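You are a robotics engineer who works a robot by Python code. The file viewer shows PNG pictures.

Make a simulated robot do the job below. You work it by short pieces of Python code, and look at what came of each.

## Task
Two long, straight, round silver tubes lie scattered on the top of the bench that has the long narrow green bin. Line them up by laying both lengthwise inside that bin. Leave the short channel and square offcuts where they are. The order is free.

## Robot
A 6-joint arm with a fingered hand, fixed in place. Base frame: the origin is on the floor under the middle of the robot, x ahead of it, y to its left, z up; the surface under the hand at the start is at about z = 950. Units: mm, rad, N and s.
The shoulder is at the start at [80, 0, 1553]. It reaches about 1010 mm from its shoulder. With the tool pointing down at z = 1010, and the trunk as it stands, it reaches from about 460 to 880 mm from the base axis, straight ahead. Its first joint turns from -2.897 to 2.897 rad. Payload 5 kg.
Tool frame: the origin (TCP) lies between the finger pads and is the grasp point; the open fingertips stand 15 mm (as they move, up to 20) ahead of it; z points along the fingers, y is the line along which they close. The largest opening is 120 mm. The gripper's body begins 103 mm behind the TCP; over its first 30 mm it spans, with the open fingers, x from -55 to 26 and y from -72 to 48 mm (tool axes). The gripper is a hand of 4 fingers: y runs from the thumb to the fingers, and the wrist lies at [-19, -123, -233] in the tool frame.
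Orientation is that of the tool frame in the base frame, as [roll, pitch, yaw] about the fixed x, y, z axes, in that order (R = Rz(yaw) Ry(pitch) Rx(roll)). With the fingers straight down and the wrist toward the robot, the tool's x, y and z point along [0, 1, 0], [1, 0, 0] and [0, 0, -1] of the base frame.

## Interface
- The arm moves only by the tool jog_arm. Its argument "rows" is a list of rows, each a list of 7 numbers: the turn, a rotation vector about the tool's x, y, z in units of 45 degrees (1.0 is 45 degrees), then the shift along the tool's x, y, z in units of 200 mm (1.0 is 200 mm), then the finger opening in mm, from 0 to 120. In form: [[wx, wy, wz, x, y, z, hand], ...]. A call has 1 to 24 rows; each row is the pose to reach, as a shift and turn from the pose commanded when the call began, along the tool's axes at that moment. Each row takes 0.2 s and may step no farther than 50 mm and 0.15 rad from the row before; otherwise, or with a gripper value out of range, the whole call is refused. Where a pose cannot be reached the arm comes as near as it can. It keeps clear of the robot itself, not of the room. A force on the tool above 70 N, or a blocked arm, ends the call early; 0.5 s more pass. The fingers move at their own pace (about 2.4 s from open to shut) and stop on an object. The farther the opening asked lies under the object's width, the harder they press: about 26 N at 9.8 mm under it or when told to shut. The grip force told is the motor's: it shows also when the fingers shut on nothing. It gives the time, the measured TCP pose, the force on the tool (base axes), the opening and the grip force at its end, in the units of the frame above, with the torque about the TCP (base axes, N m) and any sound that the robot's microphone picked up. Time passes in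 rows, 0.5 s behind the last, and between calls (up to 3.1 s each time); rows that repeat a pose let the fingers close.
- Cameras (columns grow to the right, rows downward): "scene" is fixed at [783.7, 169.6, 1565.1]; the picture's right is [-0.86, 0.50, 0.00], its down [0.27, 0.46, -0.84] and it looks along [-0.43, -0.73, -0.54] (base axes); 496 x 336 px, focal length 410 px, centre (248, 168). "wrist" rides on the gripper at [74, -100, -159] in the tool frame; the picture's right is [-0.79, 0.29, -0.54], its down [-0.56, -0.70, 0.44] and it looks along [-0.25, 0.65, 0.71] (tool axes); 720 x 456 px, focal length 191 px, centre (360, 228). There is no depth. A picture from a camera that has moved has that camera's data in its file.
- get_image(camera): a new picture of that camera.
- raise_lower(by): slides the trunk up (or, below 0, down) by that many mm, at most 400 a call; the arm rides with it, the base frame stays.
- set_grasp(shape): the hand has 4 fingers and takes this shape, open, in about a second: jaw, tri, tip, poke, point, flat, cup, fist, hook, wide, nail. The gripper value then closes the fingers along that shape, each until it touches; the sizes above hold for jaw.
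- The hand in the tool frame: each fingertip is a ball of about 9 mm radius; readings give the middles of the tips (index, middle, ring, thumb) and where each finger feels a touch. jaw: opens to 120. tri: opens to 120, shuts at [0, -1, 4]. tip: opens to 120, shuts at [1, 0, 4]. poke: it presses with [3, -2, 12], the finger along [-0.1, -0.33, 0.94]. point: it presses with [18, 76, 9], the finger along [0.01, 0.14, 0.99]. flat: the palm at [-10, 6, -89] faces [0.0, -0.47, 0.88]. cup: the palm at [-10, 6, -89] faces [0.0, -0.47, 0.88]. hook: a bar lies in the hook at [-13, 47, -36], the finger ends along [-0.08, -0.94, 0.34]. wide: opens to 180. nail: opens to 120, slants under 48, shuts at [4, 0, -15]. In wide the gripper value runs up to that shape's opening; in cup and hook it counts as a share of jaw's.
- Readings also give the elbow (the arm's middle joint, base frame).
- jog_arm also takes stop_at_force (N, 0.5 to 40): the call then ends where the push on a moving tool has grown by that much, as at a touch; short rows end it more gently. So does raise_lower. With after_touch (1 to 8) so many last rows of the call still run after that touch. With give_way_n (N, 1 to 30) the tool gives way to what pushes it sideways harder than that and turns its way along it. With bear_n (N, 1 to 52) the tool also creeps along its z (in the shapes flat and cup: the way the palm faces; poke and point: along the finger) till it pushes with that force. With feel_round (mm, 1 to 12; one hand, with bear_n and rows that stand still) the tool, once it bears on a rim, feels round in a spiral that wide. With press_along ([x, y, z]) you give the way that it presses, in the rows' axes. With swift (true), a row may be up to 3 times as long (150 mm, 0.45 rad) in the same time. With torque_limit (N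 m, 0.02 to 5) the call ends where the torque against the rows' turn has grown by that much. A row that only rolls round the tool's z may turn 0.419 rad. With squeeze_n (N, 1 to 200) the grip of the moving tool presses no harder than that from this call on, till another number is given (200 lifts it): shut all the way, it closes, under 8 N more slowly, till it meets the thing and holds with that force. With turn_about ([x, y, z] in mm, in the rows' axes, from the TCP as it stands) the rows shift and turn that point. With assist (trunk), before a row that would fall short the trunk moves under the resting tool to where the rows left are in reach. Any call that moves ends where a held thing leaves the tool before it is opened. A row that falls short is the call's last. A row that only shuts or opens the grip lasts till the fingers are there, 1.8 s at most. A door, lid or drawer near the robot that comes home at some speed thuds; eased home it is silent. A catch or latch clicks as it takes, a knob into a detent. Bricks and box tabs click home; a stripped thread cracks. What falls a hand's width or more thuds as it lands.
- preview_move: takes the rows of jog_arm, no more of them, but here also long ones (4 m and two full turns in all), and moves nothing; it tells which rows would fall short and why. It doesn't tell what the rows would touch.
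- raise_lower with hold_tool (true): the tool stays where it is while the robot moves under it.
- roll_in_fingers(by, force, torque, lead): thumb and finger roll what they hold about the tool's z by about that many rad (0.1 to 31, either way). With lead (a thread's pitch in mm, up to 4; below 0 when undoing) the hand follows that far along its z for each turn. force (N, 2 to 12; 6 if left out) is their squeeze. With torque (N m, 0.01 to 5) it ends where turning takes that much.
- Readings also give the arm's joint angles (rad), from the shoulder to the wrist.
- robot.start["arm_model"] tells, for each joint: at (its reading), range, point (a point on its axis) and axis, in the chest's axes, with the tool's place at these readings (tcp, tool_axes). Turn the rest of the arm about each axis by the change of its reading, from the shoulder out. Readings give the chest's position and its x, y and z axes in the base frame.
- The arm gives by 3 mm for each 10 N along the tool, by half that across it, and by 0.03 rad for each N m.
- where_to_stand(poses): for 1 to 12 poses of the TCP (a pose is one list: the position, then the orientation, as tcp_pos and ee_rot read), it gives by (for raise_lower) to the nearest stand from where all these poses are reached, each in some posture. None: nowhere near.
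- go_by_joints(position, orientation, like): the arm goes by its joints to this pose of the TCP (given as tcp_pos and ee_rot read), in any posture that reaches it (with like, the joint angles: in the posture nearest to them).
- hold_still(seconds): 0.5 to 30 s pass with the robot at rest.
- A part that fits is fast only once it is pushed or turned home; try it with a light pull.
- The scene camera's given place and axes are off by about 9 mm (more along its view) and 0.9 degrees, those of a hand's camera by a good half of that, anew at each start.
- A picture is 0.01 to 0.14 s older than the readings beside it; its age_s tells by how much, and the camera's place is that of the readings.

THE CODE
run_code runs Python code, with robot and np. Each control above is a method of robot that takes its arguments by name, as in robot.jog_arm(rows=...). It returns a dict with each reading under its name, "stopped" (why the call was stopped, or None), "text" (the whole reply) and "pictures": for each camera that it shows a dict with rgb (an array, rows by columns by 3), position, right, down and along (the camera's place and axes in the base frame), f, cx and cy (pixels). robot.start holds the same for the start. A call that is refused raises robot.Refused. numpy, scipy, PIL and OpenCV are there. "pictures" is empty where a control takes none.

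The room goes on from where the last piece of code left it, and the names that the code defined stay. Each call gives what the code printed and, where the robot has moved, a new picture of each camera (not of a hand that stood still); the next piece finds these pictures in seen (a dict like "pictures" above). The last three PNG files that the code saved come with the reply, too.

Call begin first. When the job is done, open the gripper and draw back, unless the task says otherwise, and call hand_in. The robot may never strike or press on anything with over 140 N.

Request:
begin()

```text
The code runs in /workdir/runs/start0.
time: 0.0
tcp_pos: [68.3, -591.5, 1132.9]
ee_rot: [3.141, 0.0, 1.569]
ft_force: [0.3, -0.2, 0.1]
wrist_torque: [0.03, -0.03, 0.0]
width: 119.7
grasp_force: 0.0
shape: jaw
fingertips: [[8.1, 67.5, 4.2], [-14.7, 68.7, 4.4], [-36.4, 68.8, -0.8], [0.7, -68.8, 2.5]]
joint angles: [1.785, 0.717, 0.0, 1.248, 0.707, -2.011, -1.489]
elbow: [16.3, -289.2, 1271.9]
trunk travel left (down, up): [-832.0, 8.0]
chest position: [0.5, -0.7, 1553.1]
chest axes: [[1.0, 0.0, 0.0], [0.0, 1.0, 0.0002], [0.0, -0.0002, 1.0]]
at 0 s; pictures: scene, wrist
```

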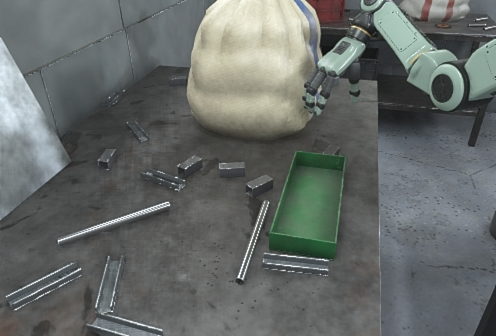

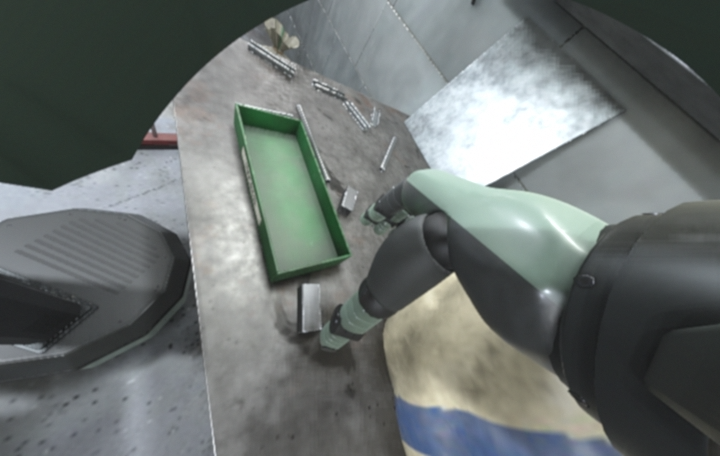

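```python
import numpy as np, cv2, json
from PIL import Image
s=robot.start
for k,v in s.items():
    if k!='pictures': print(k, v)
for c,p in s['pictures'].items():
    print(c,{k:v for k,v in p.items() if k!='rgb'})
def save(p,name,sc=3,crop=None):
    a=p['rgb'] if isinstance(p,dict) else p
    a=np.asarray(a,dtype=np.uint8)
    if crop: a=a[crop[1]:crop[3],crop[0]:crop[2]]
    Image.fromarray(a).resize((int(a.shape[1]*sc),int(a.shape[0]*sc)),Image.BICUBIC).save(name)
save(s['pictures']['scene'],'scene0.png',3)
save(s['pictures']['wrist'],'wrist0.png',2)
```

```text
stopped None
text time: 0.0
tcp_pos: [68.3, -591.5, 1132.9]
ee_rot: [3.141, 0.0, 1.569]
ft_force: [0.3, -0.2, 0.1]
wrist_torque: [0.03, -0.03, 0.0]
width: 119.7
grasp_force: 0.0
shape: jaw
fingertips: [[8.1, 67.5, 4.2], [-14.7, 68.7, 4.4], [-36.4, 68.8, -0.8], [0.7, -68.8, 2.5]]
joint angles: [1.785, 0.717, 0.0, 1.248, 0.707, -2.011, -1.489]
elbow: [16.3, -289.2, 1271.9]
trunk travel left (down, up): [-832.0, 8.0]
chest position: [0.5, -0.7, 1553.1]
chest axes: [[1.0, 0.0, 0.0], [0.0, 1.0, 0.0002], [0.0, -0.0002, 1.0]]
time 0.0
tcp_pos [68.3, -591.5, 1132.9]
ee_rot [3.141, 0.0, 1.569]
ft_force [0.3, -0.2, 0.1]
wrist_torque [0.03, -0.03, 0.0]
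width 119.7
grasp_force 0.0
shape jaw
fingertips [[8.1, 67.5, 4.2], [-14.7, 68.7, 4.4], [-36.4, 68.8, -0.8], [0.7, -68.8, 2.5]]
joint angles [1.785, 0.717, 0.0, 1.248, 0.707, -2.011, -1.489]
elbow [16.3, -289.2, 1271.9]
trunk travel left (down, up) [-832.0, 8.0]
chest position [0.5, -0.7, 1553.1]
chest axes [[1.0, 0.0, 0.0], [0.0, 1.0, 0.0002], [0.0, -0.0002, 1.0]]
arm_model {'at': [1.78582, 0.71768, 0.0, 1.24721, 0.70721, -2.0101, -1.48929], 'range': [[-2.86234, 2.86234], [-1.15192, 2.16421], [0.0, 0.0], [0.03491, 2.56563], [-2.86234, 2.86234], [-2.00713, 2.00713], [-3.00197, 3.00197]], 'point': [[80.0, 0.4, 105.1], [80.0, 0.3, 0.1], [62.8, -78.1, -91.9], [16.6, -289.8, -281.1], [-8.0, -402.4, -275.0], [-53.5, -610.9, -186.2], [-11.4, -610.9, -242.1]], 'axis': [[0.0, -0.0002, -1.0], [-0.977, 0.2134, -0.0001], [0.0, 0.0, 0.0], [-0.977, 0.2134, -0.0001], [-0.197, -0.902, 0.3842], [-0.7959, -0.0817, -0.5998], [0.6019, -0.0002, -0.7986]], 'slides': [False, False, False, False, False, False, False], 'tcp': [69.4, -591.5, -419.2], 'tool_axes': [[-0.0001, 1.0, -0.0003], [1.0, 0.0001, 0.0001], [0.0001, -0.0003, -1.0]]}
scene {'position': array([ 783.7,  169.6, 1565.1]), 'right': array([-0.8635,  0.5043,  0.    ]), 'down': array([ 0.2709,  0.4638, -0.8435]), 'along': array([-0.4254, -0.7284, -0.5371]), 'f': 409.9, 'cx': 248.0, 'cy': 168.0, 'age_s': 0.014}
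wrist {'position': array([ -31.1, -519. , 1290.1]), 'right': array([ 0.2884, -0.7891,  0.5424]), 'down': array([-0.6997, -0.5605, -0.4431]), 'along': array([ 0.6537, -0.2517, -0.7137]), 'f': 191.4, 'cx': 360.0, 'cy': 228.0, 'age_s': 0.024}
at 0 s; pictures: scene0.png, wrist0.png
```

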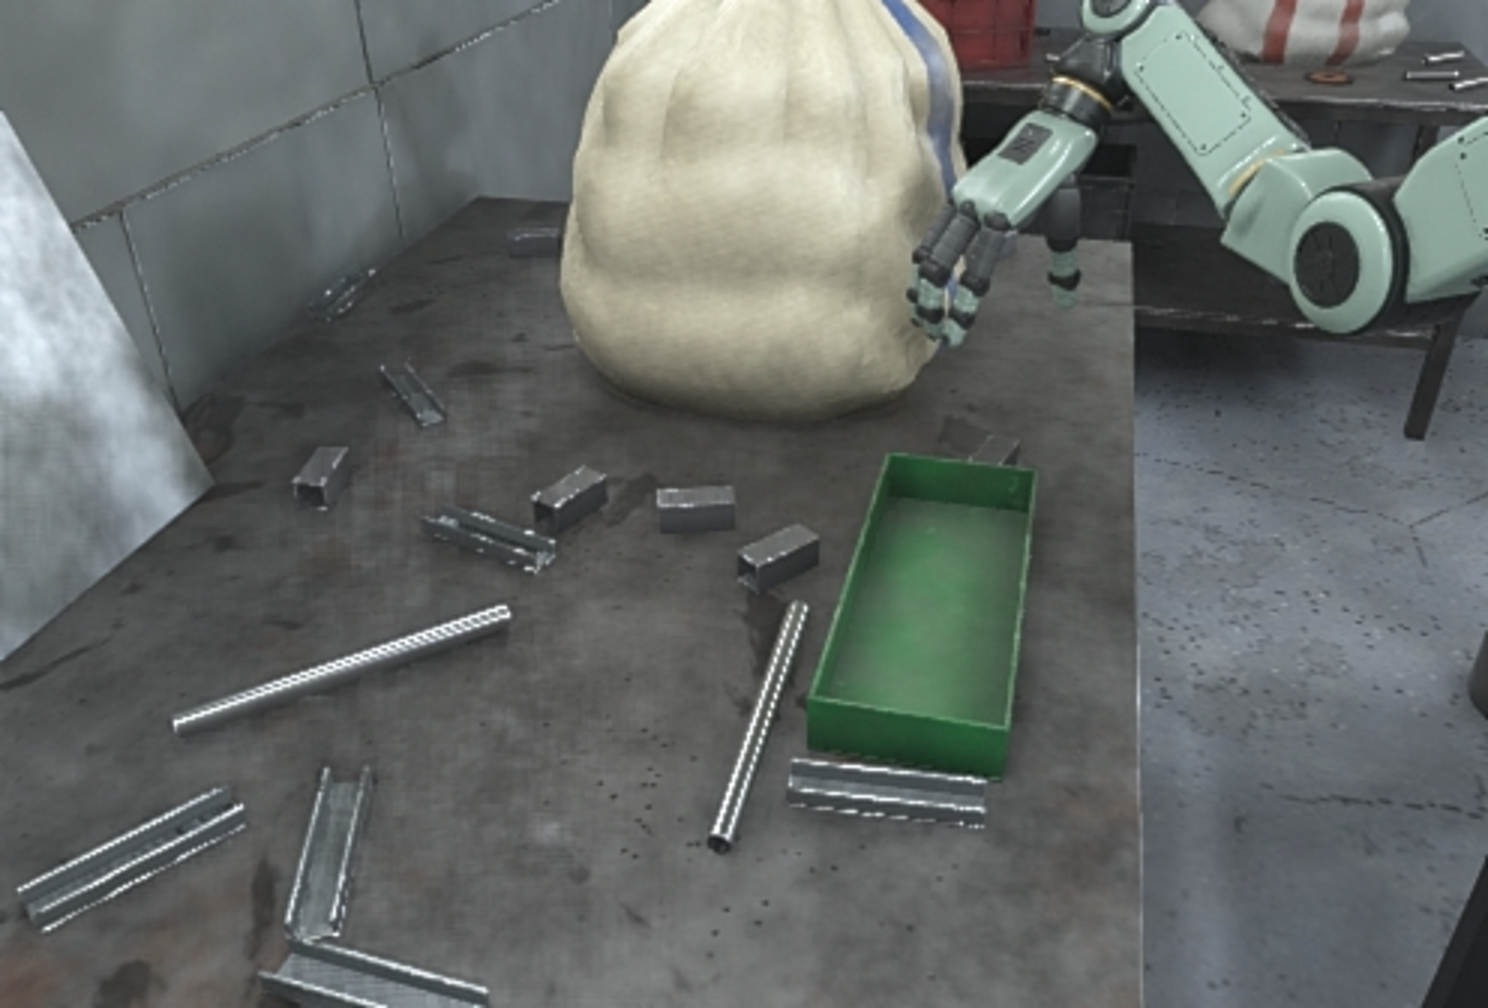

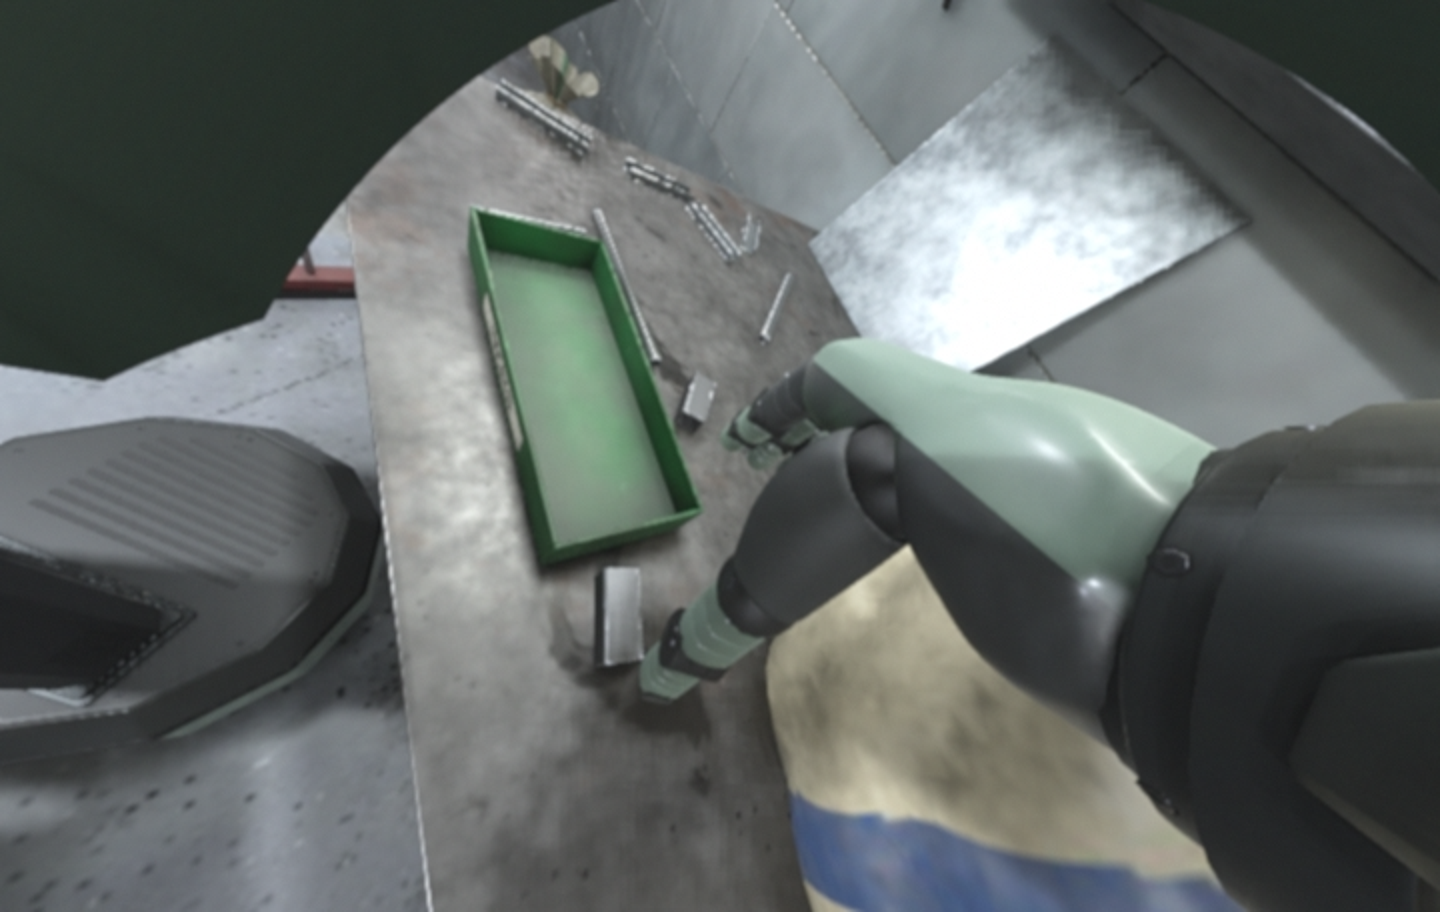

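```python
from scipy.spatial.transform import Rotation as Rot
np.set_printoptions(precision=1,suppress=True)
def ray(p,u,v):
    d=np.array(p['along'])+np.array(p['right'])*(u-p['cx'])/p['f']+np.array(p['down'])*(v-p['cy'])/p['f']
    return np.array(p['position'],float), d/np.linalg.norm(d)
def bp(p,u,v,z):
    o,d=ray(p,u,v); return o+d*(z-o[2])/d[2]
def proj(p,X):
    r=np.array(X,float)-p['position']; z=r@p['along']
    return np.array([p['cx']+p['f']*(r@p['right'])/z,p['cy']+p['f']*(r@p['down'])/z])
def tri(rs):
    A=np.zeros((3,3));b=np.zeros(3)
    for o,d in rs:
        M=np.eye(3)-np.outer(d,d);A+=M;b+=M@o
    X=np.linalg.solve(A,b)
    return X,[round(float(np.linalg.norm(np.cross(X-o,d))),1) for o,d in rs]
S0=s['pictures']['scene'];W0=s['pictures']['wrist']
pts={'A_near':((719,843),(598,212)),'A_far':((799,606),(656,360)),'B_l':((176,724),(789,274)),'B_r':((508,613),(764,340)),
'bin_nl':((810,697),(601,240)),'bin_nr':((1008,727),(472,209)),'bin_fr':((1037,470),(546,554)),'bin_fl':((888,455),(699,511))}
for k,(a,b) in pts.items():
    X,e=tri([ray(S0,a[0]/3,a[1]/3),ray(W0,b[0]/2,b[1]/2)])
    z=1000 if 'bin' in k else 960
    print(k,X,e,bp(S0,a[0]/3,a[1]/3,z),bp(W0,b[0]/2,b[1]/2,z))
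```

```text
A_near [ 521.4 -318.9  955.7] [4.5, 4.5] [ 521.8 -310.6  960. ] [ 519.6 -323.9  960. ]
A_far [ 341.  -505.8  955.9] [4.4, 4.4] [ 343.6 -495.6  960. ] [ 340.8 -509.1  960. ]
B_l [ 804.9 -617.5  957.6] [7.3, 7.3] [ 803.  -602.9  960. ] [ 814.7 -622.8  960. ]
B_r [ 547.5 -626.3  951.7] [6.4, 6.4] [ 550.6 -605.8  960. ] [ 542.7 -629.2  960. ]
bin_nl [ 417.2 -371.4  992.3] [2.9, 2.9] [ 421.4 -360.9 1000. ] [ 408.8 -376.8 1000. ]
bin_nr [ 318.5 -278.7  991.5] [3.2, 3.2] [ 323.8 -269.4 1000. ] [ 310.8 -287.7 1000. ]
bin_fr [  65.6 -529.1  987.3] [0.3, 0.3] [  81.3 -513.5 1000. ] [  61.7 -528.9 1000. ]
bin_fl [ 167.3 -623.9  988. ] [3.5, 3.5] [ 180.6 -602.4 1000. ] [ 162.  -622.9 1000. ]
at 0 s; pictures: none, as the robot has not moved
```

```python
last=dict(s)
def Rof(rpy): return Rot.from_euler('xyz',rpy).as_matrix()
def Rdown(yawdeg): return Rof([np.pi,0,np.radians(yawdeg)])
def pose(): return np.array(last['tcp_pos'],float),Rof(last['ee_rot'])
def mkrows(P,R,hand,step=35,astep=0.1,n=None,P0=None,R0=None):
    if P0 is None: P0,R0=pose()
    d=R0.T@(np.array(P,float)-P0); w=Rot.from_matrix(R0.T@R).as_rotvec()
    if n is None: n=max(1,int(np.ceil(np.linalg.norm(d)/step)),int(np.ceil(np.linalg.norm(w)/astep)))
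    return [list(map(float,np.r_[w*(i/n)/(np.pi/4),d*(i/n)/200,hand])) for i in range(1,n+1)]
def show(r):
    global last
    if 'tcp_pos' in r: last=r
    print(r['text']); 
    if r.get('stopped'): print('STOPPED',r['stopped'])
def go(P,R,hand,step=35,astep=0.1,quiet=False,**kw):
    global last
    rows=mkrows(P,R,hand,step,astep)
    assert len(rows)<=24,len(rows)
    r=robot.jog_arm(rows=rows,**kw)
    if quiet:
        last=r; print(r['tcp_pos'],r['ee_rot'],r['ft_force'],r['width'],r['grasp_force'],r['stopped'])
    else: show(r)
    return r
for P,y in [([431,-412,1130],45),([431,-412,960],45),([676,-622,960],2),([676,-622,1100],2),([245,-452,970],45)]:
    print(P,y,robot.preview_move(rows=mkrows(P,Rdown(y),60,n=6))['text'])
print(robot.where_to_stand(poses=[[431,-412,960,np.pi,0,np.radians(45)],[676,-622,955,np.pi,0,np.radians(2)],[676,-622,1100,np.pi,0,np.radians(2)],[245,-452,965,np.pi,0,np.radians(45)]]))
for uv in [(780,420),(600,380),(910,385),(215,485),(0,660),(1135,245),(1140,1000)]:
    print(uv,bp(S0,uv[0]/3,uv[1]/3,948))
```

```text
[431, -412, 1130] 45 every row is in reach
fingertips at the last pose, as now bent (base frame): [[486.0, -454.0, 1127.0], [471.0, -470.0, 1126.0], [455.0, -486.0, 1131.0], [383.0, -363.0, 1129.0]]
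[431, -412, 960] 45 every row is in reach
fingertips at the last pose, as now bent (base frame): [[486.0, -454.0, 957.0], [471.0, -470.0, 956.0], [455.0, -486.0, 961.0], [383.0, -363.0, 959.0]]
[676, -622, 960] 2 would fall short: row 6 (row 6: the arm is stretched; short by 100.0 mm and 0.244 rad; no clear posture reaches the last pose from here; with assist the robot looks for a place from which the rows are in reach)
fingertips at the last pose, as now bent (base frame): [[688.0, -689.0, 956.0], [666.0, -691.0, 955.0], [644.0, -691.0, 960.0], [675.0, -552.0, 958.0]]
[676, -622, 1100] 2 would fall short: row 6 (row 6: the arm is stretched; short by 42.0 mm and 0.105 rad; no clear posture reaches the last pose from here; with assist the robot looks for a place from which the rows are in reach)
fingertips at the last pose, as now bent (base frame): [[688.0, -689.0, 1096.0], [666.0, -691.0, 1095.0], [644.0, -691.0, 1100.0], [675.0, -552.0, 1098.0]]
[245, -452, 970] 45 every row is in reach
fingertips at the last pose, as now bent (base frame): [[300.0, -494.0, 967.0], [285.0, -511.0, 966.0], [269.0, -526.0, 971.0], [197.0, -403.0, 969.0]]
{'stopped': None, 'text': 'by: None', 'by': None, 'pictures': {}}
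(780, 420) [ 179.9 -789.6  948. ]
(600, 380) [ 303.7 -969.2  948. ]
(910, 385) [  13.9 -785.9  948. ]
(215, 485) [ 715.3 -952.   948. ]
(0, 660) [ 909.6 -764.2  948. ]
(1135, 245) [-516.  -973.4  948. ]
(1140, 1000) [365.7 -96.9 948. ]
at 0 s; pictures: scene, wrist
```

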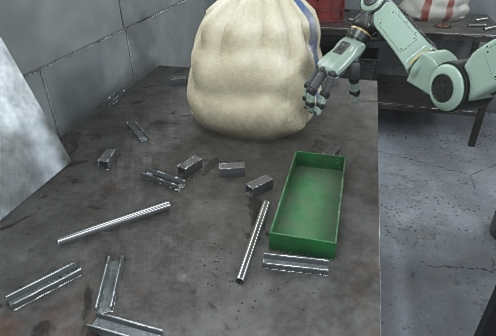

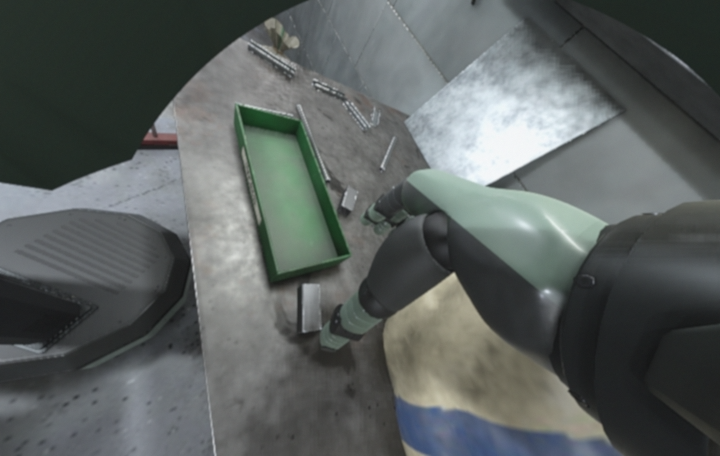

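```python
def rpy(R): return list(map(float,Rot.from_matrix(R).as_euler('xyz')))
def Rt(yaw,tx=0,ty=0): return Rdown(yaw)@Rot.from_euler('x',tx,degrees=True).as_matrix()@Rot.from_euler('y',ty,degrees=True).as_matrix()
print(Rt(2,-20)[:,2]*100,Rt(2,0,20)[:,2]*100)
for x in [676,650,620,590]:
    for tx,ty in [(0,0),(-10,0),(-20,0),(0,10),(0,20),(-10,10)]:
        r=robot.where_to_stand(poses=[[x,-620,955]+rpy(Rt(2,tx,ty)),[x,-620,1030]+rpy(Rt(2,tx,ty))])
        print(x,tx,ty,r['text'])
```

```text
[  1.2 -34.2 -94. ] [ 34.2   1.2 -94. ]
676 0 0 by: None
676 -10 0 by: None
676 -20 0 by: -400.0
676 0 10 by: None
676 0 20 by: -300.0
676 -10 10 by: -300.0
650 0 0 by: None
650 -10 0 by: None
650 -20 0 by: -400.0
650 0 10 by: None
650 0 20 by: -300.0
650 -10 10 by: -300.0
620 0 0 by: None
620 -10 0 by: -300.0
620 -20 0 by: -400.0
620 0 10 by: -300.0
620 0 20 by: -300.0
620 -10 10 by: -300.0
590 0 0 by: -300.0
590 -10 0 by: -300.0
590 -20 0 by: -400.0
590 0 10 by: -300.0
590 0 20 by: -300.0
590 -10 10 by: -300.0
at 0 s; pictures: scene, wrist
```

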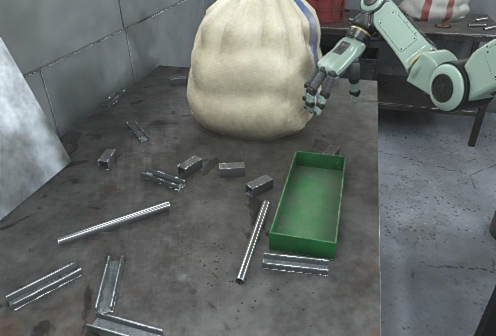

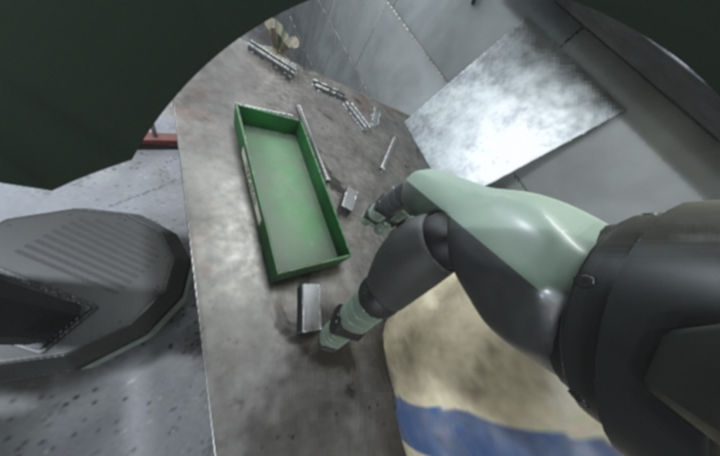

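```python
views=[]
r=go([250,-480,1133],Rdown(80),120,quiet=True)
views.append((robot.get_image(camera='wrist')['pictures']['wrist'],robot.get_image(camera='scene')['pictures']['scene'],dict(last)))
r=go([431,-412,1100],Rdown(45),60)
views.append((robot.get_image(camera='wrist')['pictures']['wrist'],robot.get_image(camera='scene')['pictures']['scene'],dict(last)))
save(views[0][0],'w1.png',2);save(views[1][0],'w2.png',2);save(views[1][1],'s2.png',3)
```

```text
[250.9, -481.0, 1133.8] [-3.137, 0.002, 1.4] [0.6, 0.4, 0.6] 119.7 0.1 None
time: 4.0
tcp_pos: [429.1, -410.6, 1100.3]
ee_rot: [3.139, -0.004, 0.78]
ft_force: [0.0, 1.0, 0.1]
wrist_torque: [0.01, -0.02, 0.0]
width: 59.1
grasp_force: 0.0
shape: jaw
fingertips: [[7.9, 38.4, 5.5], [-14.4, 39.1, 4.0], [-36.3, 40.6, -0.1], [-0.7, -40.0, 3.3]]
joint angles: [0.935, 0.209, 0.0, 1.997, 0.091, -1.564, -0.113]
elbow: [153.8, -101.6, 1163.5]
joints allow a turn about the tool's z of: [1.396, -1.396]
trunk travel left (down, up): [-832.0, 8.0]
chest position: [-0.8, -0.6, 1553.7]
chest axes: [[1.0, 0.0, 0.0005], [0.0, 1.0, 0.0004], [-0.0005, -0.0004, 1.0]]
at 4 s; pictures: scene, wrist, w1.png, w2.png, s2.png
```

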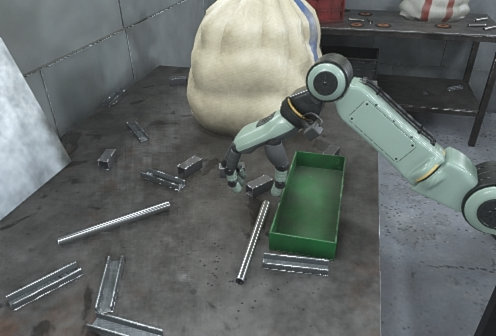

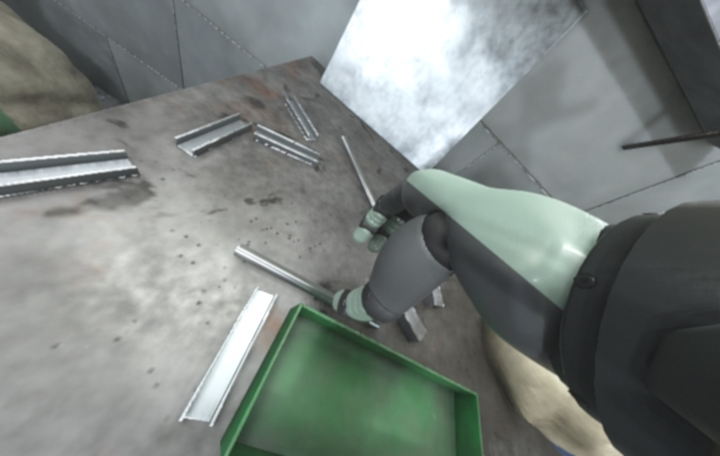

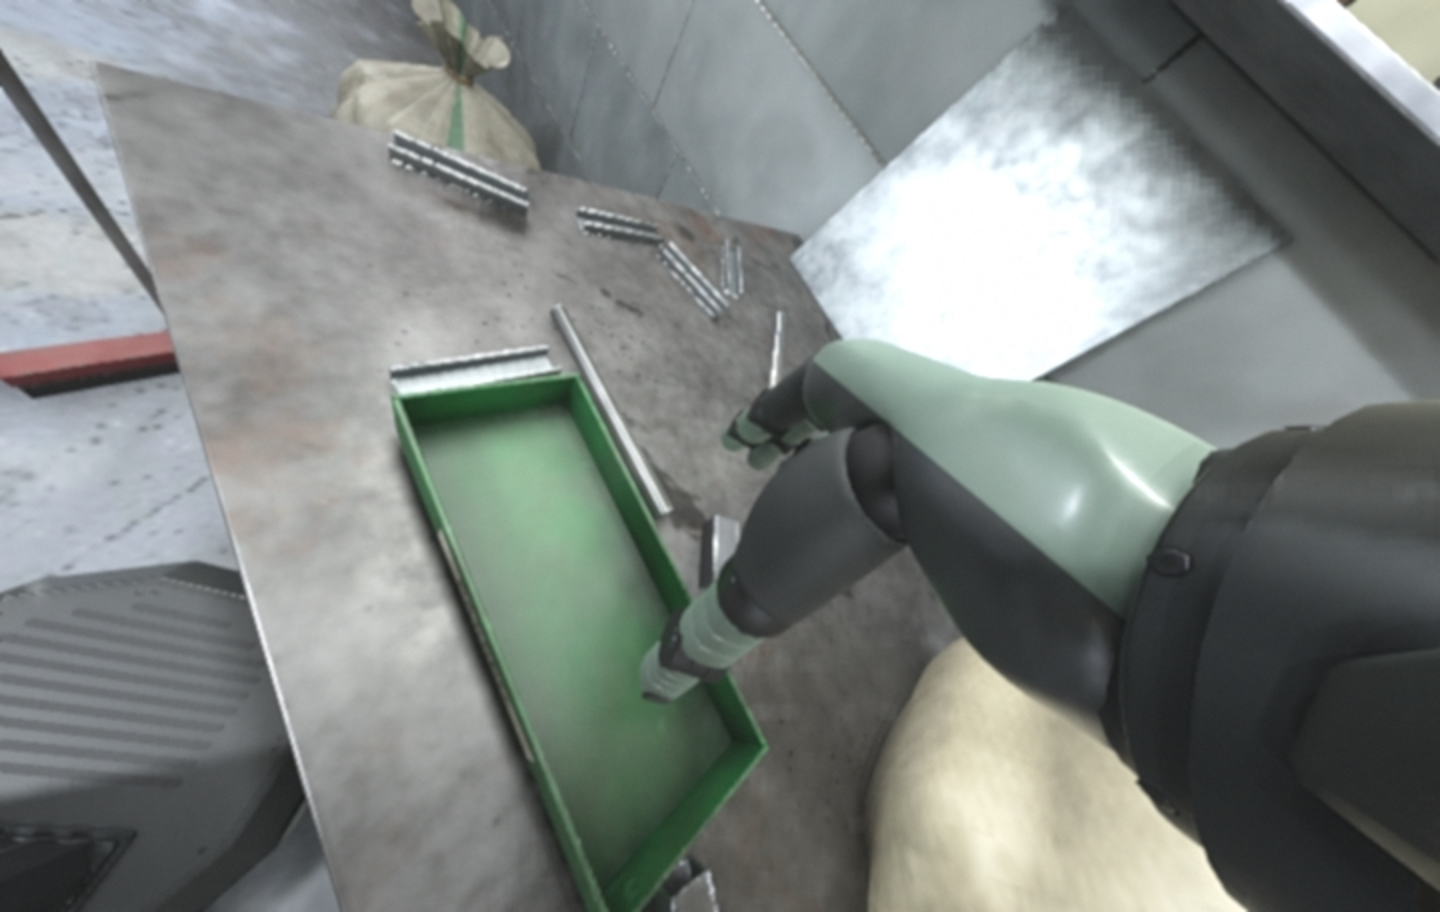

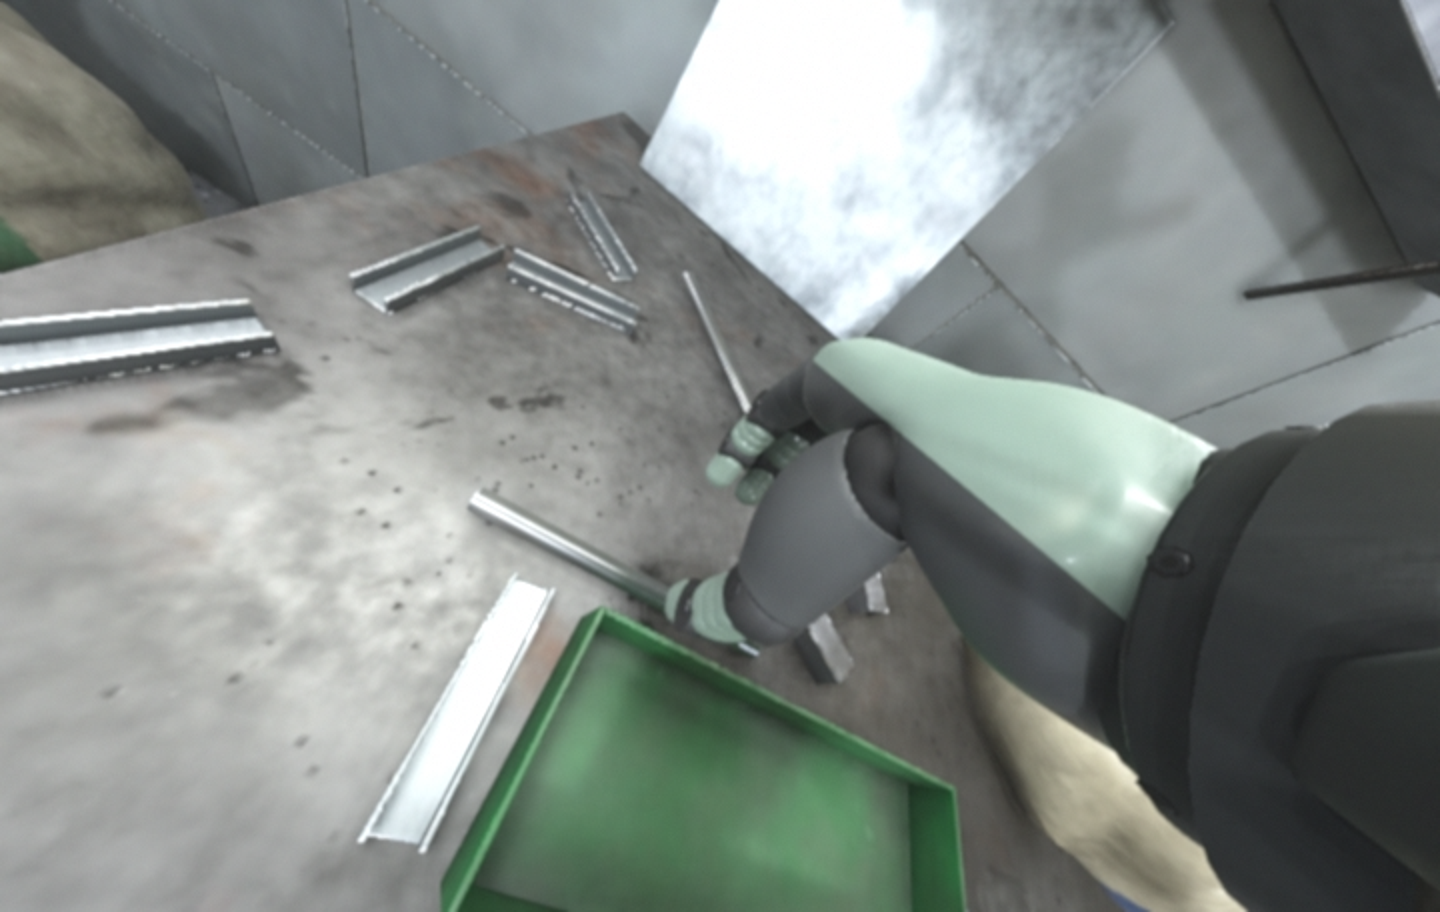

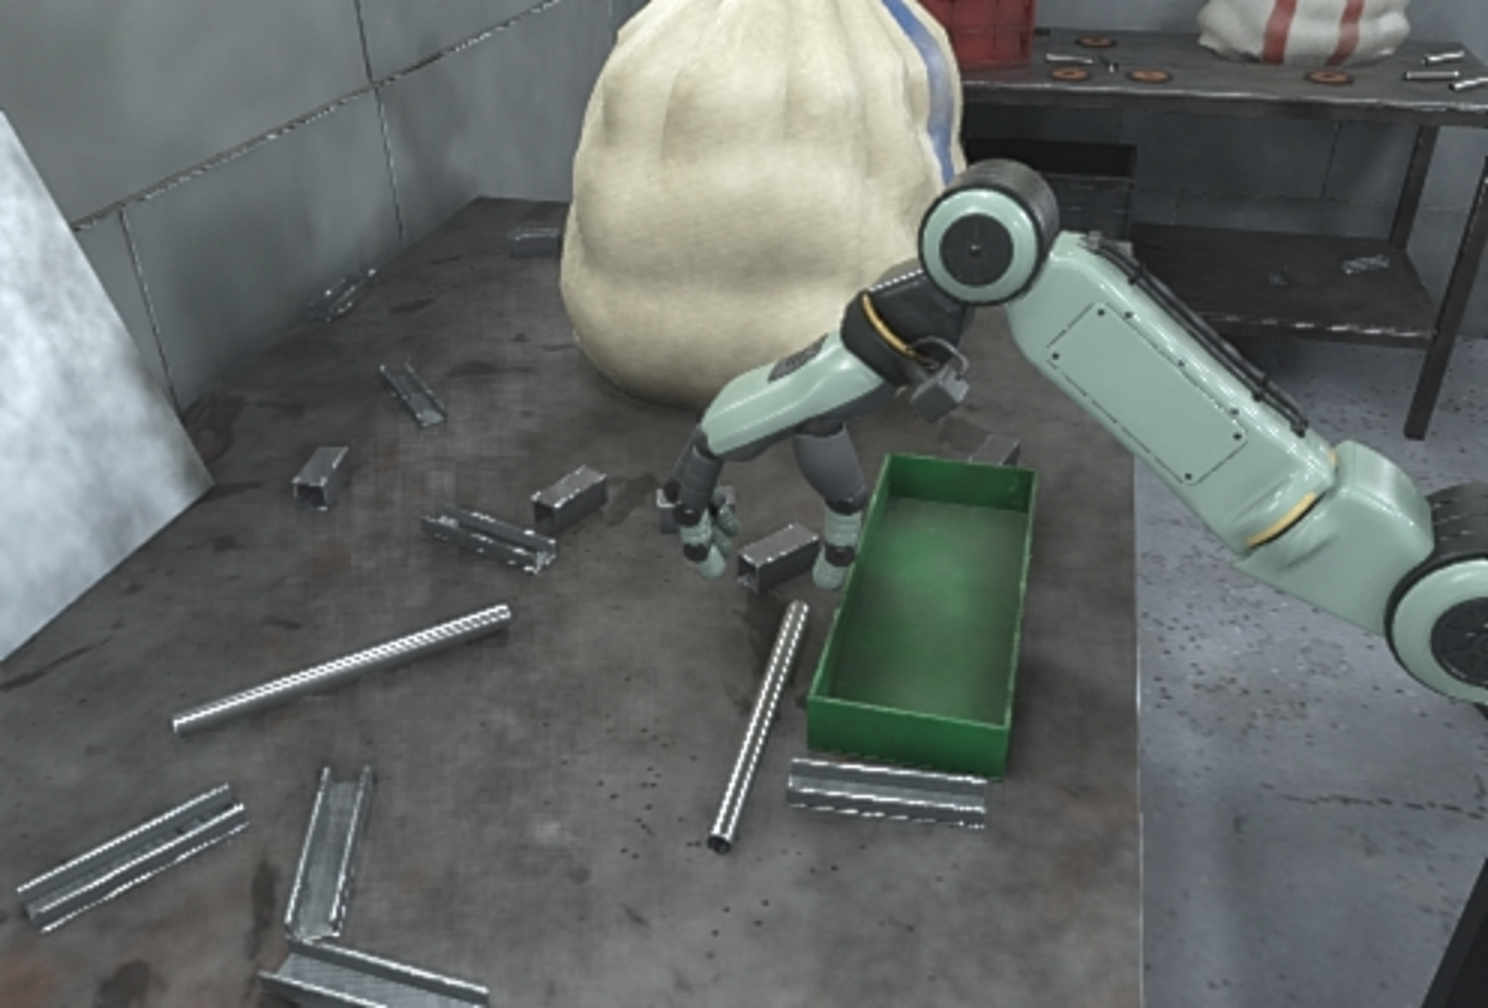

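```python
from scipy.optimize import least_squares
W1,S1,st1=views[0];W2,S2,st2=views[1]
# pixel coords given in the enlarged pictures -> pixel-edge coords
obs={
'A_near':[('S',719,843),('W0',598,212),('W1',557,309),('W2',475,503)],
'A_far':[('S',799,607),('W0',656,360),('W1',664,512)],
'B_l':[('S',176,725),('W0',789,274),('W1',779,313),('W2',686,273)],
'B_r':[('S',508,614),('W0',764,340)],
'bin_nl':[('S',809,697),('W0',602,239),('W1',580,375),('W2',602,608)],
'bin_nr':[('S',1010,728),('W0',471,208),('W1',393,396),('W2',442,880)],
'bin_fr':[('S',1038,469),('W0',545,556)],
'bin_fl':[('S',887,454),('W0',701,512),('W1',767,746),('W2',955,786)],
'sheet':[('S',215,485),('W1',838,338)],
'sheetc':[('W0',809,244),('W1',791,258),('W2',641,163)],
'sheett':[('W0',1251,221),('W1',1293,241)],
'ch1':[('S',793,760),('W2',552,589)],
'ch2':[('S',985,826),('W1',391,369),('W2',360,841)],
'ch3':[('S',788,803),('W1',546,347),('W2',515,575)],
'wall1':[('W0',895,162),('W1',884,163)],
}
del obs['sheet']
cams={'S':(S0,3),'W0':(W0,2),'W1':(W1,2),'W2':(W2,2)}
def corr(p,x):
    M=np.c_[p['right'],p['down'],p['along']]
    M2=M@Rot.from_rotvec(x[:3]).as_matrix()
    q=dict(p);q['position']=np.array(p['position'])+M@x[3:6];q['right'],q['down'],q['along']=M2.T
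    return q
def tipw(st,i): return np.array(st['tcp_pos'])+Rof(st['ee_rot'])@np.array(st['fingertips'][i])
known=[('S',tipw(st2,0),710,564),('S',tipw(st2,3),828,574),('S',tipw(s,3),1064,297),('W2',tipw(st2,0),722,470),('W2',tipw(st2,1),750,490),('W2',tipw(st2,3),682,600)]
def solve():
    names=list(obs)
    X0=[tri([ray(cams[c][0],u/cams[c][1],v/cams[c][1]) for c,u,v in obs[n]])[0] for n in names]
    def res(x):
        out=list(x[0:3]/0.01)+list(x[3:6]/6)+list(x[6:9]/0.006)+list(x[9:12]/3.5)
        cc={c:corr(p,x[:6] if c[0]=='S' else x[6:12]) for c,(p,_) in cams.items()}
        for i,n in enumerate(names):
            X=x[12+3*i:15+3*i]
            for c,u,v in obs[n]:
                out+=list((proj(cc[c],X)-np.array([u,v])/cams[c][1])/0.8)
        for c,X,u,v in known: out+=list((proj(cc[c],X)-np.array([u,v])/cams[c][1])/1.2)
        return np.array(out)
    so=least_squares(res,np.r_[np.zeros(12),np.ravel(X0)],loss='soft_l1',x_scale='jac')
    x=so.x
    print('scene',np.degrees(x[:3]),x[3:6],'wrist',np.degrees(x[6:9]),x[9:12],'rms',np.sqrt(np.mean(so.fun**2)))
    print(so.fun[12:])
    return x[:6],x[6:12],{n:x[12+3*i:15+3*i] for i,n in enumerate(names)}
xs,xw,PT=solve()
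for k,v in PT.items(): print(k,v)
```

```text
scene [ 0.5 -0.   0.5] [-2.4 -2.7 -1.5] wrist [-0.5 -0.2 -0. ] [ 4.8  2.9 -3.9] rms 1.3817921802219373
[ 0.7  0.3 -1.3 -0.4 -0.4  0.5  0.9 -1.7 -0.1  0.1 -0.7 -0.2  0.6  0.2
 -0.2  0.3 -0.5 -0.8  0.4 -0.2  0.6  0.7 -0.2 -0.2 -0.4  0.1 -0.1  0.5
 -0.   0.1 -1.7 -0.4  1.2 -0.1 -4.4  7.2  0.8  0.3  3.  -0.4 -0.1  7.4
  1.9  0.4  0.5 -0.  -0.4 -0.9  1.2 -0.5 -0.2  0.5 -1.9  0.4  0.3  0.
 -0.1 -0.2 -0.1  0.2  0.1 -0.1 -0.1  0.1  0.3  0.1  0.1 -0.1  0.5 -3.3
 -2.7  0.7 -0.2 -1.3 -0.7 -2.  -0.2  1.3 -1.  -0.1 -0.   0.   0.  -0.
  0.1  0.2 -0.2 -0.7  0.7  0.5 -1.  -0.1  0.1 -0.8  2.1  0.6]
A_near [ 516.6 -326.7  956.1]
A_far [ 336.1 -513.7  958.6]
B_l [ 803.5 -627.   959.1]
B_r [ 543.5 -636.7  953.7]
bin_nl [ 414.1 -380.4  994.6]
bin_nr [ 323.9 -281.5  985.8]
bin_fr [  57.2 -534.8  994.6]
bin_fl [ 161.9 -634.1  996.4]
sheetc [1077.6 -654.3  940.3]
sheett [  821.4 -1104.7  1466.3]
ch1 [ 439.5 -359.5  965. ]
ch2 [ 355.3 -253.8  958.2]
ch3 [ 457.9 -339.8  955.3]
wall1 [1107.9 -684.9 1175.4]
at 4 s; pictures: none, as the robot has not moved
```

```python
obs['bin_nr']=obs['bin_nr'][:3]; del obs['ch2']
xs,xw,PT=solve()
for k,v in PT.items(): print(k,v)
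def hold(hand,n=2,**kw):
    global last
    r=robot.jog_arm(rows=[[0,0,0,0,0,0,hand]]*n,**kw); last=r; return r
def img(c): return robot.get_image(camera=c)['pictures'][c]
ims=[]
for sh in ['nail','tip','tri','jaw']:
    r=robot.set_grasp(shape=sh)
    row=[]
    for h in [30,14]:
        r=hold(h,3); print(sh,h,r['width'],r['fingertips'])
        row.append(img('scene')['rgb'][120:210,210:310])
    ims.append(np.vstack(row))
save(np.hstack(ims),'shapes.png',4)
```

```text
scene [ 0.5 -0.1  0.6] [-1.6 -3.5 -0.6] wrist [-0.1 -0.2  0. ] [ 4.9  4.5 -3.9] rms 0.7237943563362529
[ 1.  -0.  -0.8  0.2 -0.1  0.4  0.2 -2.   0.   0.1 -0.6 -0.1  0.6  0.1
 -0.2  0.2 -0.5 -0.6  0.5 -0.3  0.5  0.7 -0.2 -0.2 -0.4  0.1  0.   0.3
  0.4  0.5 -1.6 -0.8  0.7 -0.  -0.6  0.2 -0.3 -1.5  0.1  0.8  1.9  0.4
  0.5 -0.  -0.9 -0.4  1.4 -0.4 -0.   0.4 -1.8  1.   0.3  0.1 -0.1 -0.3
 -0.1  0.2 -0.1  0.1  0.1 -0.1  0.2  0.1  0.1 -0.1 -0.6 -2.1  0.1  1.4
 -1.6 -0.1 -0.1  0.1  0.1 -0.1  0.1  0.4 -0.2 -0.6  0.7  0.3 -0.9  0.
  0.2 -0.7  2.2  0.6]
A_near [ 516.7 -325.8  958.6]
A_far [ 336.9 -512.5  960. ]
B_l [ 803.  -623.7  963. ]
B_r [ 544.1 -634.2  956.3]
bin_nl [ 414.7 -379.4  996.4]
bin_nr [ 316.  -283.3  996.1]
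bin_fr [  57.8 -534.4  994.5]
bin_fl [ 163.6 -634.1  995.6]
sheetc [1074.3 -649.3  946.8]
sheett [  822.3 -1103.6  1468.4]
ch1 [ 440.  -359.5  966. ]
ch3 [ 458.3 -339.1  956.9]
wall1 [1103.3 -680.3 1180.6]
nail 30 29.8 [[3.2, 24.0, -15.1], [-11.9, -4.5, -54.6], [-33.0, -8.4, -65.1], [2.8, -24.8, -16.3]]
nail 14 12.4 [[5.3, 15.9, -15.1], [-11.3, -4.5, -56.0], [-32.7, -8.0, -66.3], [3.8, -16.9, -16.0]]
tip 30 31.9 [[0.5, 24.7, 4.0], [-11.9, -4.5, -54.6], [-32.8, -8.1, -66.2], [0.4, -24.0, 2.7]]
tip 14 13.1 [[3.0, 15.3, 5.3], [-11.3, -4.2, -55.1], [-33.0, -8.0, -64.9], [0.4, -17.7, 3.3]]
tri 30 28.8 [[10.9, 24.3, 5.2], [-11.0, 23.9, 4.9], [-32.8, -8.1, -66.3], [0.4, -25.1, 3.1]]
tri 14 13.9 [[11.0, 15.9, 5.0], [-11.5, 15.9, 5.3], [-32.8, -7.3, -65.4], [0.3, -17.1, 2.7]]
jaw 30 29.8 [[8.7, 24.8, 5.2], [-14.0, 23.6, 5.2], [-35.3, 25.7, -0.4], [-0.3, -23.7, 2.8]]
jaw 14 15.2 [[8.4, 16.1, 4.2], [-13.9, 16.3, 4.9], [-36.0, 15.9, -0.8], [-0.7, -16.8, 3.2]]
at 25 s; pictures: scene, wrist, shapes.png
```

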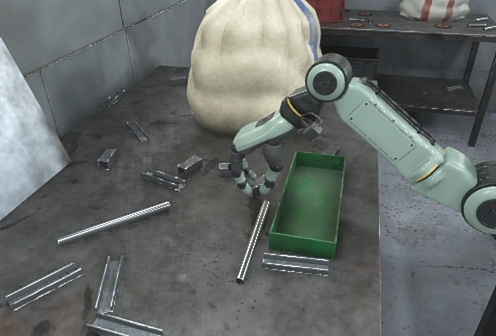

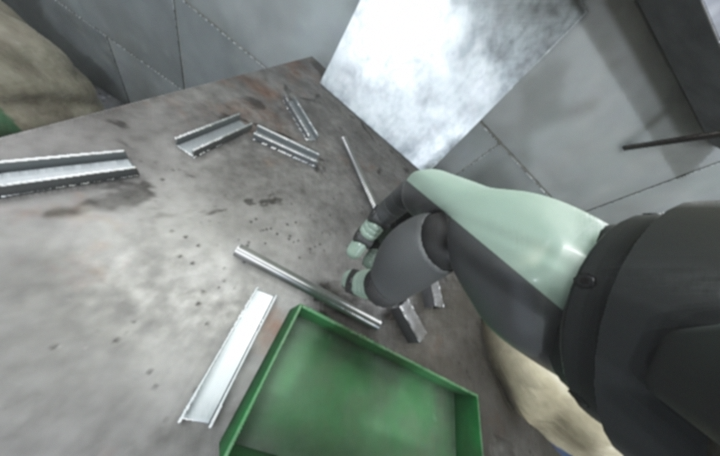

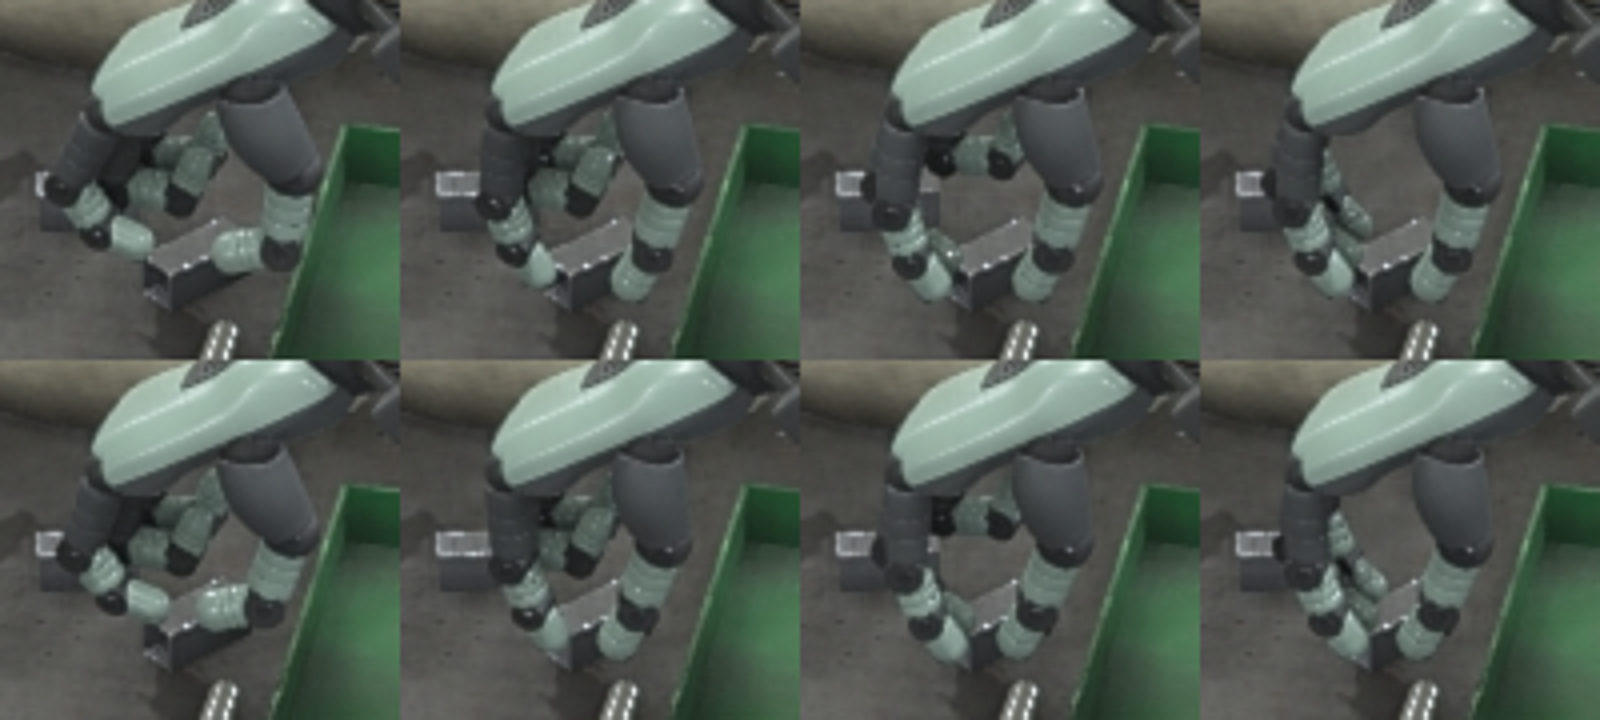

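```python
robot.set_grasp(shape='tri'); r=hold(30,3)
r=go([452.9,-391.9,1060],Rdown(46),30,quiet=True)
W3=img('wrist');S3=img('scene');st3=dict(last)
r=go([452.9,-391.9,1015],Rdown(46),30,step=15)
W4=img('wrist');S4=img('scene');st4=dict(last)
def overlay(p,x,pts,name,sc=4,crop=None,lines=[]):
    q=corr(p,x); a=np.asarray(p['rgb'],np.uint8)
    if crop is None: crop=(0,0,a.shape[1],a.shape[0])
    a=a[crop[1]:crop[3],crop[0]:crop[2]]
    a=cv2.resize(a,None,fx=sc,fy=sc,interpolation=cv2.INTER_CUBIC).copy()
    f=lambda X:tuple(int(round(t)) for t in (proj(q,X)-crop[:2])*sc)
    for X in pts: cv2.circle(a,f(X),3,(255,0,0),-1)
    for X,Y in lines: cv2.line(a,f(X),f(Y),(255,255,0),1)
    Image.fromarray(a).save(name)
overlay(W4,xw,list(PT.values())+[tipw(st4,i) for i in (0,1,3)],'w4.png',4,(160,170,480,420))
overlay(S4,xs,list(PT.values())+[tipw(st4,i) for i in (0,1,3)],'s4.png',6,(190,150,350,300))
```

```text
[452.7, -392.2, 1059.5] [3.141, 0.002, 0.801] [-0.6, 0.9, -0.6] 28.3 0.1 None
time: 29.9
tcp_pos: [454.6, -391.2, 1014.9]
ee_rot: [3.141, 0.0, 0.801]
ft_force: [-0.3, 0.3, -0.6]
wrist_torque: [0.01, -0.01, -0.03]
width: 28.3
grasp_force: 0.1
shape: tri
fingertips: [[10.3, 24.2, 5.1], [-12.3, 24.7, 3.9], [-32.1, -7.9, -64.7], [0.2, -25.4, 4.0]]
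joint angles: [0.866, 0.129, 0.0, 1.833, 0.058, -1.318, -0.093]
elbow: [139.4, -70.0, 1152.5]
joints allow a turn about the tool's z of: [1.745, -1.92]
trunk travel left (down, up): [-832.0, 8.0]
chest position: [-0.4, -0.3, 1551.6]
chest axes: [[1.0, 0.0, -0.0001], [0.0, 1.0, 0.0001], [0.0001, -0.0001, 1.0]]
at 30 s; pictures: scene, wrist, w4.png, s4.png
```

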